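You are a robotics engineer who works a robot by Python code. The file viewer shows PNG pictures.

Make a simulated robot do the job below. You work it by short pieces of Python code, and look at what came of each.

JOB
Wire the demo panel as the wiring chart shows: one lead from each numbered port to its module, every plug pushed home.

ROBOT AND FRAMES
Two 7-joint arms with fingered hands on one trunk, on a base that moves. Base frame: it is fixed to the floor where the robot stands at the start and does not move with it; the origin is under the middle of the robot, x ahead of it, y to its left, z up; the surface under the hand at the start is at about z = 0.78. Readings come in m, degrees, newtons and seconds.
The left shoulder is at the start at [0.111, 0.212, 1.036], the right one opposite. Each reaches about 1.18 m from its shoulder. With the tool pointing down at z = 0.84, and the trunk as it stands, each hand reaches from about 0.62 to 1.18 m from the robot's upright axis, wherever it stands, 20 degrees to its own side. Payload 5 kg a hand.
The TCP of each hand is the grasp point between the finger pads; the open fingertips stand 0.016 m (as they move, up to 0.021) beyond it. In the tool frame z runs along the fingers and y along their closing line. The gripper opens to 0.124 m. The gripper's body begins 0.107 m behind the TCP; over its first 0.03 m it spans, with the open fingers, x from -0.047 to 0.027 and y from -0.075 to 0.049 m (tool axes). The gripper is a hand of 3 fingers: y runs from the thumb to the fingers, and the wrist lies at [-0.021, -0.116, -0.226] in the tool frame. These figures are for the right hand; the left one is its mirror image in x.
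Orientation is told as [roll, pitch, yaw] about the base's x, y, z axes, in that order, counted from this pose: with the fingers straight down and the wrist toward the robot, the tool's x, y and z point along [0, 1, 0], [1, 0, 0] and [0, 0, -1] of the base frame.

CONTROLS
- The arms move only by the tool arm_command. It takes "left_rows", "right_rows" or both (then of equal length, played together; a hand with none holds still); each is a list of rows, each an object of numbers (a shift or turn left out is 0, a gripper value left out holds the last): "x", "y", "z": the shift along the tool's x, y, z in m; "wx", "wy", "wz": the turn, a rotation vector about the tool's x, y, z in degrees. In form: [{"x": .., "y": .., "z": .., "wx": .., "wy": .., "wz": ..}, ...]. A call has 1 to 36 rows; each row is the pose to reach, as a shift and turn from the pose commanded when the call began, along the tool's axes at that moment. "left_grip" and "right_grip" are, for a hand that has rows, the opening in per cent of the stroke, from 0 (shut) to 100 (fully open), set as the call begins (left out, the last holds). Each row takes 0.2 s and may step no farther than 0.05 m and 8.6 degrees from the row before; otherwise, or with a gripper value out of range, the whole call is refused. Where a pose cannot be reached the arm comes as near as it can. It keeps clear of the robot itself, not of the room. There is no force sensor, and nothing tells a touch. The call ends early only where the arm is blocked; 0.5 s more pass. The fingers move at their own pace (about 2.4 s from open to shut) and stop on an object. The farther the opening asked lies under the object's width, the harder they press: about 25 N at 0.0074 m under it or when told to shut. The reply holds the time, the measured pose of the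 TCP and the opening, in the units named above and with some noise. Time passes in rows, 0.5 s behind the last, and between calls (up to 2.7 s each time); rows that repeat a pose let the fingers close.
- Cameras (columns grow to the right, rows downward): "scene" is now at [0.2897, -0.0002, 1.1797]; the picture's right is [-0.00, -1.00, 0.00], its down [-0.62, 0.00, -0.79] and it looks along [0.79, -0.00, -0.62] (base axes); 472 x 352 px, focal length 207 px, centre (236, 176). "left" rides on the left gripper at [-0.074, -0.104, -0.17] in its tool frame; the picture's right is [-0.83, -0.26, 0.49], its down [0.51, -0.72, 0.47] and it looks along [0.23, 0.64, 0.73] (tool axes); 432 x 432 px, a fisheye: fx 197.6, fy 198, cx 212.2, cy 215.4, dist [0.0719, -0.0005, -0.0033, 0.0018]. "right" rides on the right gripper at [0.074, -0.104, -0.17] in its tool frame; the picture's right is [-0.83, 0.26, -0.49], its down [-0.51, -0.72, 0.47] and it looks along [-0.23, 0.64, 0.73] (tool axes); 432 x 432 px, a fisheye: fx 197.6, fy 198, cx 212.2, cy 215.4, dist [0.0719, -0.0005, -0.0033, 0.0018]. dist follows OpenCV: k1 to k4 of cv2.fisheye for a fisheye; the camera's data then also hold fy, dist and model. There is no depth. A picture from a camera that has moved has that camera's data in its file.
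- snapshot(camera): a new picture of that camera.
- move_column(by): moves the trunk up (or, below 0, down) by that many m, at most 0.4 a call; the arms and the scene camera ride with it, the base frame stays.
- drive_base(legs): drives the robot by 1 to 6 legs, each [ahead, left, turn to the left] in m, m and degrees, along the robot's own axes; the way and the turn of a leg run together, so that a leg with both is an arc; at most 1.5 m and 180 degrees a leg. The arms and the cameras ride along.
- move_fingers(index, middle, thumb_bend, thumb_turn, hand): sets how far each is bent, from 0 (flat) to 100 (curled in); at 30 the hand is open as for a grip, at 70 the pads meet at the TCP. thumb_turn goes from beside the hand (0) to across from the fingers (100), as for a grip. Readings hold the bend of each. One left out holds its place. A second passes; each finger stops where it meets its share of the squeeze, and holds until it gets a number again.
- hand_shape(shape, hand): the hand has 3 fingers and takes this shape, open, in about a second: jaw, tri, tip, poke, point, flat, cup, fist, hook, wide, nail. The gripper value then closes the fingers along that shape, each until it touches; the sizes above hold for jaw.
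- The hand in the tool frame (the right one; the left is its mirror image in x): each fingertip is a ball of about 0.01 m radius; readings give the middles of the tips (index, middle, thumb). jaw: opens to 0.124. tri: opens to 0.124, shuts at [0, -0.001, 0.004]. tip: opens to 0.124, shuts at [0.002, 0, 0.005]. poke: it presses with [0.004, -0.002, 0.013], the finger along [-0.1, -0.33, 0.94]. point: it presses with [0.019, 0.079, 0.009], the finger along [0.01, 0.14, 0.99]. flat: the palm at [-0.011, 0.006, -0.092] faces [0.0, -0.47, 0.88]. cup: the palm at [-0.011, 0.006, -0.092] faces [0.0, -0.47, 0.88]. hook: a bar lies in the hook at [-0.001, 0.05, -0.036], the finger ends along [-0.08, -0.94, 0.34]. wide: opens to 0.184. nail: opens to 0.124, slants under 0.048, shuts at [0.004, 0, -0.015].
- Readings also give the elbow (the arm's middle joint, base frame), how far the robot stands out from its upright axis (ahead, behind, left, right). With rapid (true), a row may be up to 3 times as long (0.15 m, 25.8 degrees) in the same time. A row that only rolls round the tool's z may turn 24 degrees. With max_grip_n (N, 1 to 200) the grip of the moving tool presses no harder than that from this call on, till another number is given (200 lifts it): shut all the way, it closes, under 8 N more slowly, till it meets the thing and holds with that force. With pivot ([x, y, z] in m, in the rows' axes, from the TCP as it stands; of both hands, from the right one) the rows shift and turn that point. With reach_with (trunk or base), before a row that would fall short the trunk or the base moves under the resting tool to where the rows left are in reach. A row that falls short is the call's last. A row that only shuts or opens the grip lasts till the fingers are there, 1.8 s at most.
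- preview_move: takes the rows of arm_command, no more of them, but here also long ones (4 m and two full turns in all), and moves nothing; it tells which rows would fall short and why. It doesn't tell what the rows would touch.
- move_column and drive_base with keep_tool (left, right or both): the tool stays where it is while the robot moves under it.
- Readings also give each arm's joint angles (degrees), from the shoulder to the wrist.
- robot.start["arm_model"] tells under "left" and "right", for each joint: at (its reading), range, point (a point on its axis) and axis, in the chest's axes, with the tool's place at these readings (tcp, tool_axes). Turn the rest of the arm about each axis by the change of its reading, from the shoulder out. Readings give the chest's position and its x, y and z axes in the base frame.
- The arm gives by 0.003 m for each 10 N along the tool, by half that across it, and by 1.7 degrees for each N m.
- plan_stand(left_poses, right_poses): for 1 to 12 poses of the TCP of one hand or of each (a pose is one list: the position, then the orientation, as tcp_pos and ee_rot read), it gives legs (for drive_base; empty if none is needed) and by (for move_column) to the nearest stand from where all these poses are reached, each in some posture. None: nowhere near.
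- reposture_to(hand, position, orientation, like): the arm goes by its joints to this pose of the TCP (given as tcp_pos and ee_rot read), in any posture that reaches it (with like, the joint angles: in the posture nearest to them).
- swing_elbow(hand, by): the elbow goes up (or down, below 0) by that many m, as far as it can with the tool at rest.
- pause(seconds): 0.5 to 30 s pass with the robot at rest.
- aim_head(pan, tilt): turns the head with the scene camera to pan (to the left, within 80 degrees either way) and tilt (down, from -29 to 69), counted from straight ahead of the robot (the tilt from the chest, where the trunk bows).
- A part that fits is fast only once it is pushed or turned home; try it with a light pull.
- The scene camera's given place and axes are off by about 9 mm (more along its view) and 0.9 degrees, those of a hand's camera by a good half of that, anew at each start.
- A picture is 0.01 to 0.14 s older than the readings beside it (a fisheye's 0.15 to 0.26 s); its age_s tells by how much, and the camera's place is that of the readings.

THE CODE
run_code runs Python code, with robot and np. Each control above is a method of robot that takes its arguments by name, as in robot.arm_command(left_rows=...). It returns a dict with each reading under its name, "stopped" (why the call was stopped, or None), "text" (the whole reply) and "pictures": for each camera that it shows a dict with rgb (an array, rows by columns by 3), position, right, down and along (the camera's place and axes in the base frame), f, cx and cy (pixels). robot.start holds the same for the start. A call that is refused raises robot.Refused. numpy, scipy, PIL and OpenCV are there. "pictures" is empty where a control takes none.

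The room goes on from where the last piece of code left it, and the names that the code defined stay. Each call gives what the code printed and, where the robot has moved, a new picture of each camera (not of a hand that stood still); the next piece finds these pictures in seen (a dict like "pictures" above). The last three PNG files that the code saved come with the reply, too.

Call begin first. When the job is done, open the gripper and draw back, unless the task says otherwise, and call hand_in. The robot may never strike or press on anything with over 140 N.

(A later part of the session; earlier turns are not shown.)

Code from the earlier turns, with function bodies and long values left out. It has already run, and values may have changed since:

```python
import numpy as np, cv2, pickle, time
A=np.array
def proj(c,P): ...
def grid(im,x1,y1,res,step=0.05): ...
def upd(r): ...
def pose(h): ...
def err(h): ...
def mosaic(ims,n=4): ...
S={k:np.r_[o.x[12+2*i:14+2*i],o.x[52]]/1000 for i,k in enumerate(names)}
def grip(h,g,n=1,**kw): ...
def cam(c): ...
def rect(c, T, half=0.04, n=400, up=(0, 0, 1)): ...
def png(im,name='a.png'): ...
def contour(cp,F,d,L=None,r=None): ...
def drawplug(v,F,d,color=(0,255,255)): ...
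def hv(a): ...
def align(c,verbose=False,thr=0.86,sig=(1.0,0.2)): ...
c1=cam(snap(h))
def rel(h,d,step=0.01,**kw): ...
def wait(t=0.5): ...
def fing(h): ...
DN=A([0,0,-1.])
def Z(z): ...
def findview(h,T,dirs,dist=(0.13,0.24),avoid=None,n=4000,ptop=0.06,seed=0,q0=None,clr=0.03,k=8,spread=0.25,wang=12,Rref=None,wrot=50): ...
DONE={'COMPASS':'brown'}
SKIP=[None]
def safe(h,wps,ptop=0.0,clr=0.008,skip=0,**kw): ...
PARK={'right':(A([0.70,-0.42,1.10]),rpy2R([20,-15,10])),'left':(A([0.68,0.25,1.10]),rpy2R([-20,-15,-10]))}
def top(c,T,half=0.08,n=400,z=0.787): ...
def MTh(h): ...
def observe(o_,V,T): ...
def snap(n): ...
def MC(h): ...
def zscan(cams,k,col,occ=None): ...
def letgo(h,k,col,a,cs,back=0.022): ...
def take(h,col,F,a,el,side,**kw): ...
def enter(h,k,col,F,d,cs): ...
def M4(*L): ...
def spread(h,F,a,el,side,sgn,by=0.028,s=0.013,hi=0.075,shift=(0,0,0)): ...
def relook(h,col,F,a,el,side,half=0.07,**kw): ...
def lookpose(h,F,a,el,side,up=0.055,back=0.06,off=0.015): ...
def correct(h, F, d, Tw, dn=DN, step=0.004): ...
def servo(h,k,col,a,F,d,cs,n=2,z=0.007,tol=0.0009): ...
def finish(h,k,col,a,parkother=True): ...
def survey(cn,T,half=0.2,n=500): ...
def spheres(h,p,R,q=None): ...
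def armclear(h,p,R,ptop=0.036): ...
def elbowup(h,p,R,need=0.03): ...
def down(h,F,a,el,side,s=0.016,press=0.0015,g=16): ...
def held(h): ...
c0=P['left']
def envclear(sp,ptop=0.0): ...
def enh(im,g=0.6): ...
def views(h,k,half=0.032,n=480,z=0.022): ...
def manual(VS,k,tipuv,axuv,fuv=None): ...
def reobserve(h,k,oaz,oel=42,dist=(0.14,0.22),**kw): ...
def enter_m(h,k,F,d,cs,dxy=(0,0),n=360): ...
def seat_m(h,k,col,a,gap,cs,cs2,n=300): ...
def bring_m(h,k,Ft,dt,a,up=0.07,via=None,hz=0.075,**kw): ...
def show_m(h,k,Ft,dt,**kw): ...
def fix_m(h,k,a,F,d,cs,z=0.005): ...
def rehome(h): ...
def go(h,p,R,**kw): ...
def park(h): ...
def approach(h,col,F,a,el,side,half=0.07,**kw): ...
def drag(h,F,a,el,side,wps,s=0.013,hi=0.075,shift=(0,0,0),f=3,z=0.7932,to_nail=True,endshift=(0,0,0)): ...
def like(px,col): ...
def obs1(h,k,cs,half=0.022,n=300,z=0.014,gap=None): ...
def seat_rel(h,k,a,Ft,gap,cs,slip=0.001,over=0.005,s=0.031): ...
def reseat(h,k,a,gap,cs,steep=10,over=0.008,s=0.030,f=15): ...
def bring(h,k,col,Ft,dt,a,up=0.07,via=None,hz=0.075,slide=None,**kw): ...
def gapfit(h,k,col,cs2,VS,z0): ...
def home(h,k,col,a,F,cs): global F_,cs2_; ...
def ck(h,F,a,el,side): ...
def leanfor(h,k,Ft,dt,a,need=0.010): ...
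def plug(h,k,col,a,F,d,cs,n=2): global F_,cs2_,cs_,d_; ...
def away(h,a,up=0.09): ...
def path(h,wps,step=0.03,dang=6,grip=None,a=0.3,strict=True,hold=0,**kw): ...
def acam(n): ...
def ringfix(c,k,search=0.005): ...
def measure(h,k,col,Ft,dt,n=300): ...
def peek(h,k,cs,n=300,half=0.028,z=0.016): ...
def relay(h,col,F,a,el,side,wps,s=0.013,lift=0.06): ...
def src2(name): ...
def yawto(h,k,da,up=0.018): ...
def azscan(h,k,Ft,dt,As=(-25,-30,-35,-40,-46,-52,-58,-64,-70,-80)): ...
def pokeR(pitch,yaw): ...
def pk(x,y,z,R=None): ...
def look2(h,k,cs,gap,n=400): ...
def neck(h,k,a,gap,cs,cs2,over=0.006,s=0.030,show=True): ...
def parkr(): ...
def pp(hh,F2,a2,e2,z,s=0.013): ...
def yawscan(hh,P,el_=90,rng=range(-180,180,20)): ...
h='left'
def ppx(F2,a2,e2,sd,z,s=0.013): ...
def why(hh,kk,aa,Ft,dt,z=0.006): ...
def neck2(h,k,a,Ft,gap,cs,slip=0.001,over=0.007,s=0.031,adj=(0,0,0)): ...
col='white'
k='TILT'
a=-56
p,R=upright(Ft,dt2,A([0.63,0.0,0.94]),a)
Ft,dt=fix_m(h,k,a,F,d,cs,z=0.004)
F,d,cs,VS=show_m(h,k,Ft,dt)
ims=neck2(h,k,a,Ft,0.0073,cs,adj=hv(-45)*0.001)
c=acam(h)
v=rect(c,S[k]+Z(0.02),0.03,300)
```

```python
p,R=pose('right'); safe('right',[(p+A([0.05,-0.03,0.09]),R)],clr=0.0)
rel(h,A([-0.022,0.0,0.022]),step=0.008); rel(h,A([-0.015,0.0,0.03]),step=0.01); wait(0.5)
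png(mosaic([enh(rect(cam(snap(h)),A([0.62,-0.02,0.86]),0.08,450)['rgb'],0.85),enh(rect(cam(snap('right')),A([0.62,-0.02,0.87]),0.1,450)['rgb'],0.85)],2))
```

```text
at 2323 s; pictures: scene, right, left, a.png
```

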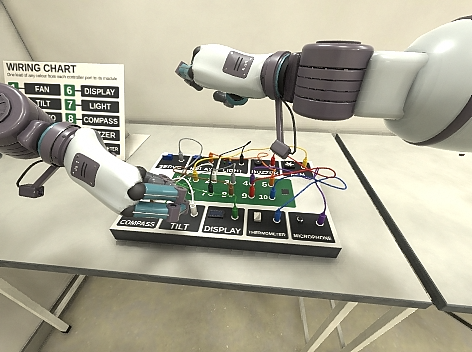

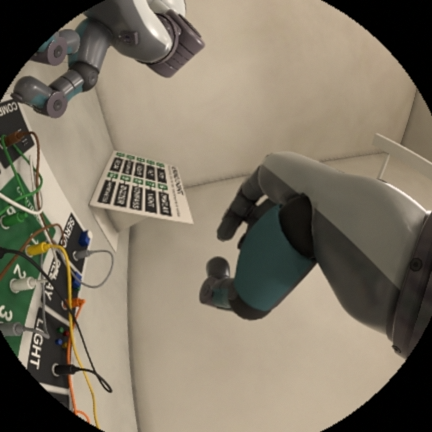

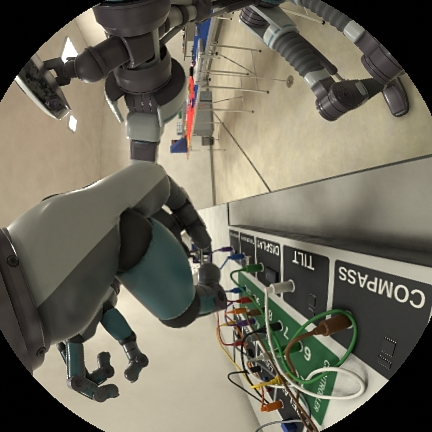

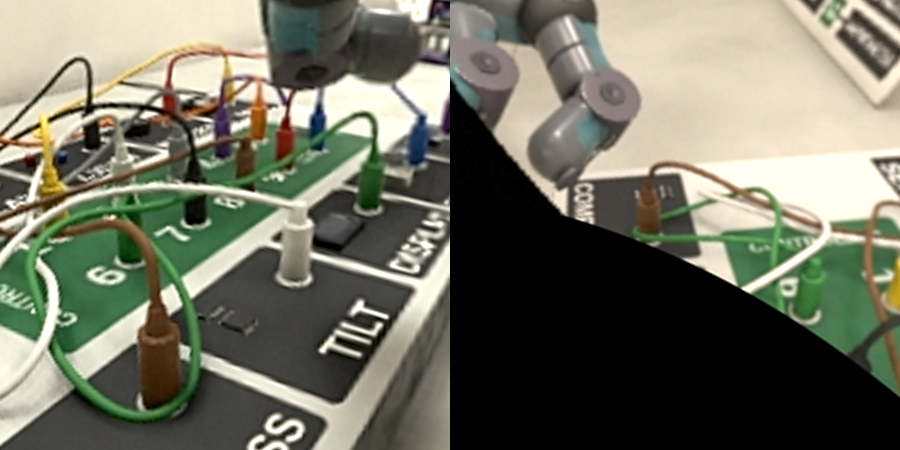

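```python
rel(h,Z(0.07),step=0.02); parkr()
def inspect_(hh,T,oaz,oel,names,dist=(0.15,0.22),n=200):
    T=A(T,float); V=findview(hh,T,hv(oaz)+Z(np.tan(np.radians(oel))),ptop=0.09,dist=dist,wrot=150,k=12,n=6000,clr=0.03,spread=0.12,wang=6)
    observe(hh,V,T); wait(0.7); c=align(cam(snap(hh))); print('al',c['al'][0]); out=[]
    for nm in names:
        v=rect(c,S[nm]+Z(0.013),0.024,n); v['rgb']=enh(v['rgb'],0.85); Q,_=contour(v['position'],S[nm]+Z(0.0008),DN)
        for q in proj(v,Q)[::2]: cv2.circle(v['rgb'],(int(q[0]*8),int(q[1]*8)),6,(0,255,255),-1,cv2.LINE_AA,3)
        cv2.putText(v['rgb'],nm,(3,n-5),cv2.FONT_HERSHEY_SIMPLEX,0.5,(255,0,255),2); out.append(v['rgb'])
    return out
I1=inspect_('left',S['6']+A([0,-0.03,0.01]),165,35,['COMPASS','TILT','6','7','8','1','2','3'])
I2=inspect_('left',S['RELAY']+Z(0.01),95,35,['SERVO','RELAY','LIGHT','1'])
png(mosaic(I1+I2,6))
```

```text
observer az 166 el 34 d 0.179
al 39
observer az 92 el 40 d 0.180
al 38
at 2337 s; pictures: scene, right, left, a.png
```

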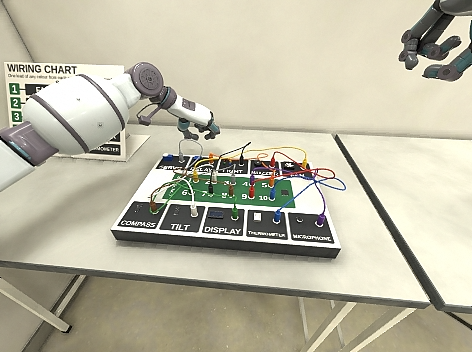

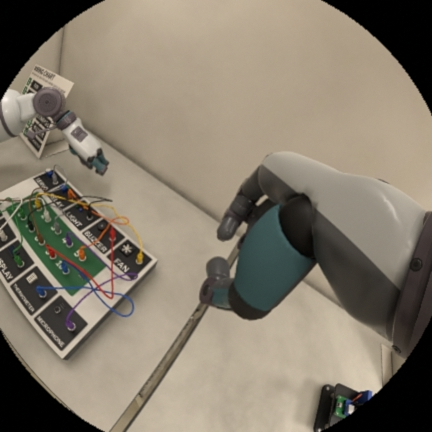

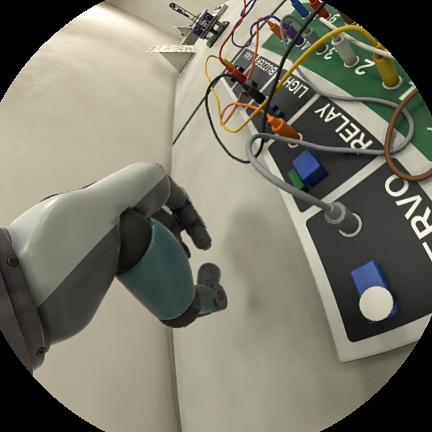

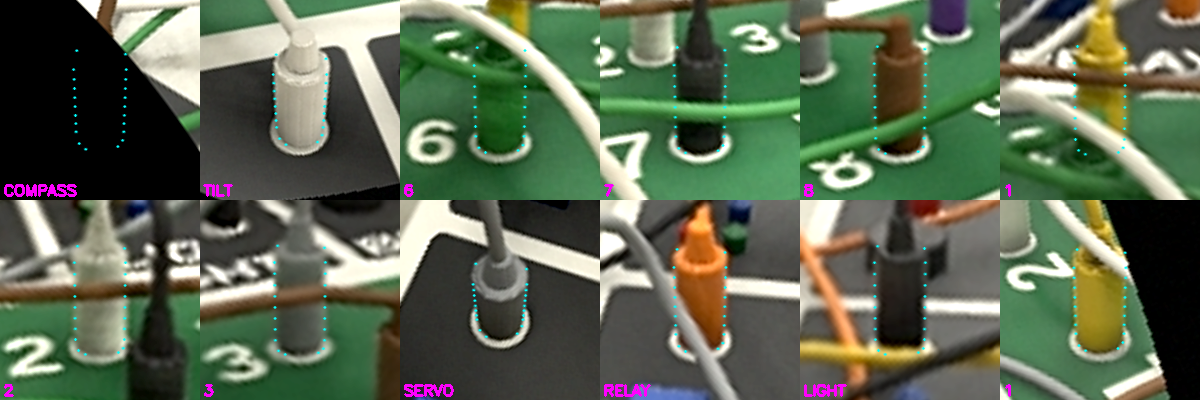

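```python
rel('left',Z(0.06),step=0.02)
I3=inspect_('left',S['9']+A([-0.02,-0.03,0.01]),160,35,['DISPLAY','THERMOMETER','MICROPHONE','9','10','4','5'])
rel('left',Z(0.05),step=0.02); park('left')
I4=inspect_('right',(S['BUZZER']+S['FAN'])/2+Z(0.01),-125,38,['BUZZER','FAN','5','4'],dist=(0.16,0.24))
png(mosaic(I3+I4,6))
```

```text
observer az 163 el 33 d 0.158
al 33
<string>:3: RuntimeWarning: divide by zero encountered in divide
<string>:3: RuntimeWarning: invalid value encountered in divide
<string>:3: RuntimeWarning: invalid value encountered in cast
observer az -122 el 36 d 0.178
al 28
at 2353 s; pictures: scene, right, left, a.png
```

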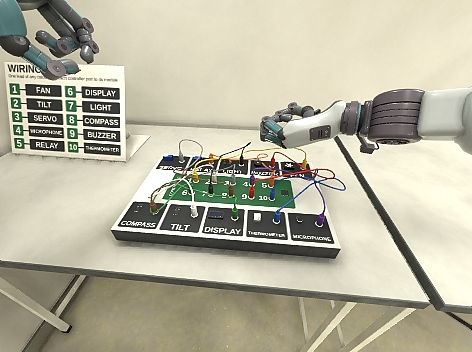

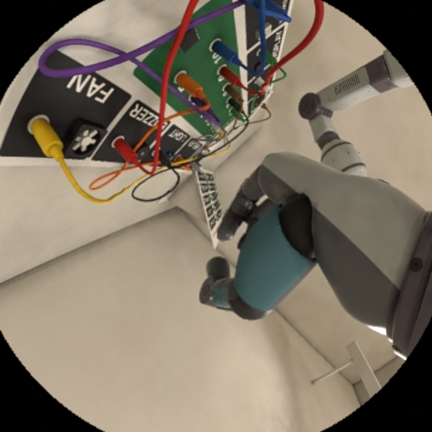

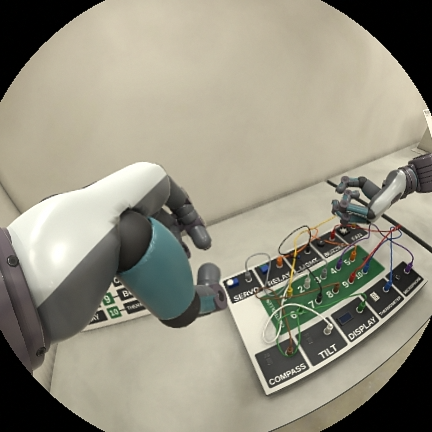

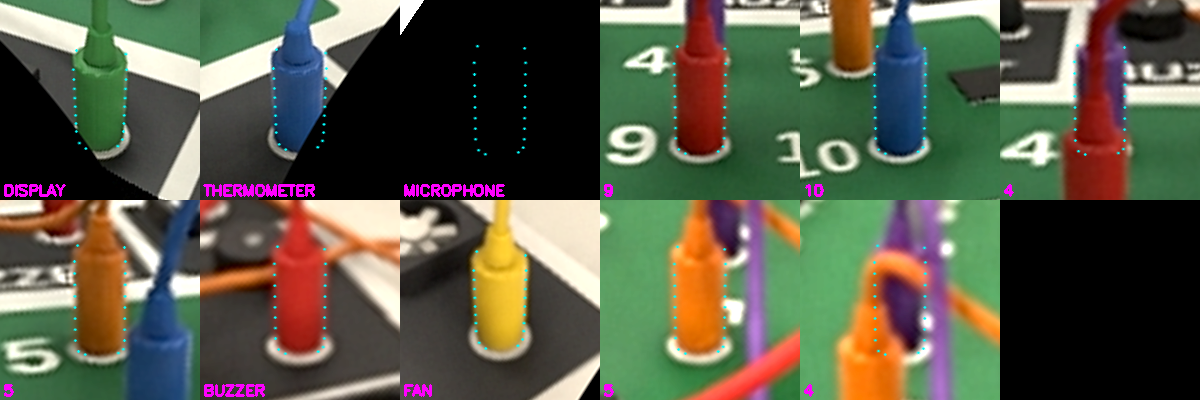

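```python
rel('right',Z(0.10),step=0.015); parkr()
I5=inspect_('left',S['MICROPHONE']+A([0.02,0.03,0.01]),140,38,['MICROPHONE','THERMOMETER','4'],dist=(0.2,0.28),n=240)
rel('left',Z(0.04),step=0.02)
I6=inspect_('left',S['COMPASS']+Z(0.01),120,35,['COMPASS','4'],dist=(0.16,0.24),n=240)
png(mosaic(I5+I6,5))
```

```text
observer az 142 el 36 d 0.209
al 54
observer az 120 el 32 d 0.170
al 19
at 2372 s; pictures: scene, right, left, a.png
```

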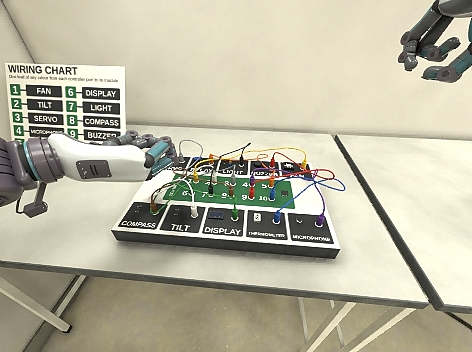

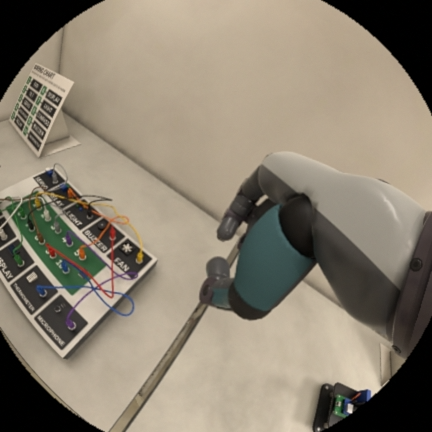

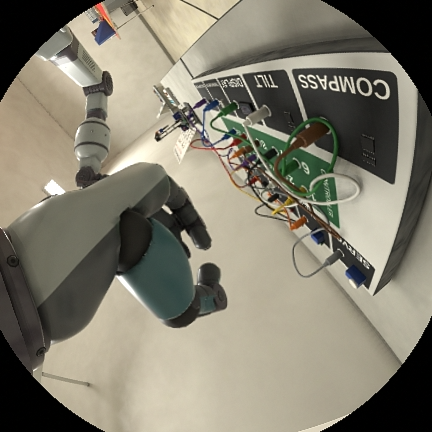

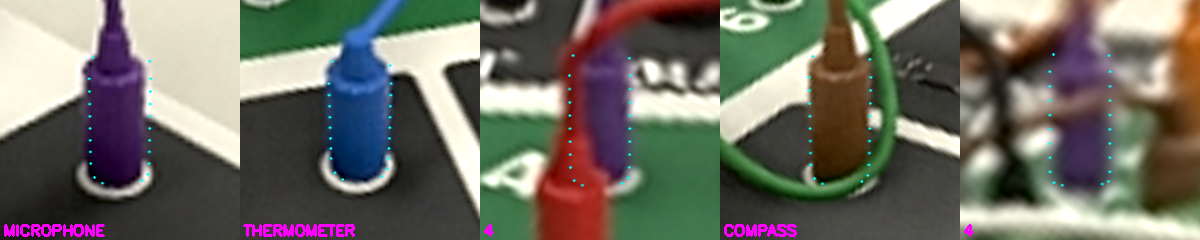

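```python
rel('left',Z(0.08),step=0.02); park('left')
go('left',A([0.62,0.22,1.13]),PARK['left'][1])
for hh in('left','right'):
    upd(robot.hand_shape(shape='jaw',hand=hh)); grip(hh,100,max_grip_n=200)
wait(2.0)
c0=cam(robot.start['pictures']['scene']); c1=cam(snap('scene'))
ims=[grid(*(lambda t:(t[0],*t[1]))(top(c,(0.80,0.05),0.45,560,z=0.80))) for c in(c0,c1)]
png(mosaic(ims,2)); print(fing('left'),fing('right'),pose('left')[0],pose('right')[0],len(DONE))
```

```text
Traceback (most recent call last):
  File "code267", line 6, in <module>
    c0=cam(robot.start['pictures']['scene']); c1=cam(snap('scene'))
KeyError: 'name'
at 2385 s; pictures: scene, right, left
```

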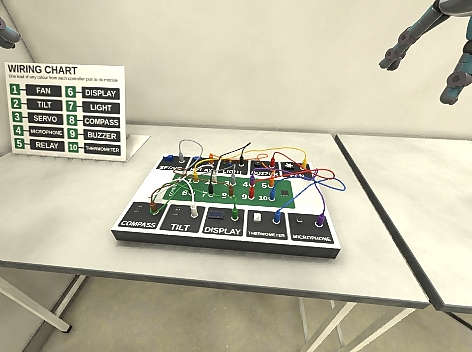

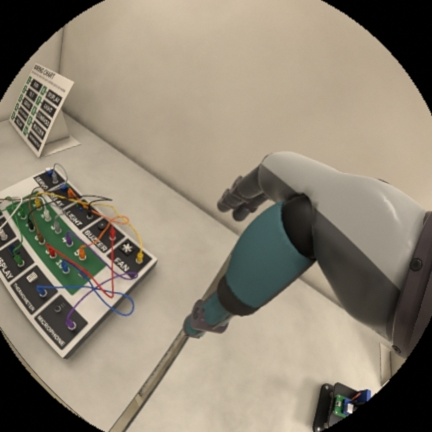

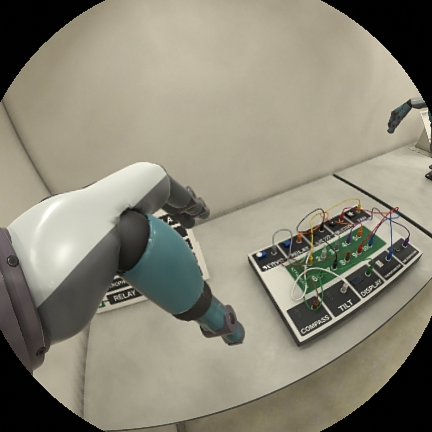

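```python
s0=dict(robot.start['pictures']['scene']); s0['name']='scene'
c0=cam(s0); c1=cam(snap('scene'))
ims=[grid(*(lambda t:(t[0],*t[1]))(top(c,(0.80,0.05),0.45,560,z=0.80))) for c in(c0,c1)]
png(mosaic(ims,2)); print(fing('left'),fing('right'),pose('left')[0],pose('right')[0],len(DONE))
```

```text
w 123.9 I [-8.9 71.3  4.4] T [ -0.8 -73.1   1.9] w 116.0 I [ 8.3 70.3  4.1] T [  0.2 -72.2   2.5] [0.6201 0.2195 1.1302] [ 0.6994 -0.48    1.0902] 20
at 2387 s; pictures: a.png
```

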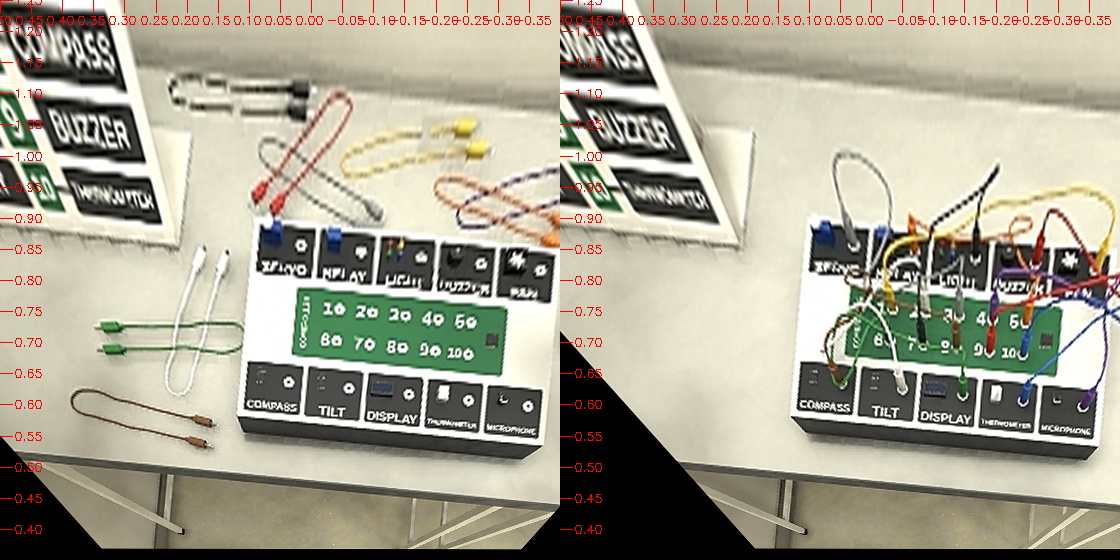

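Request:
hand_in()

```text
Handed in.
```

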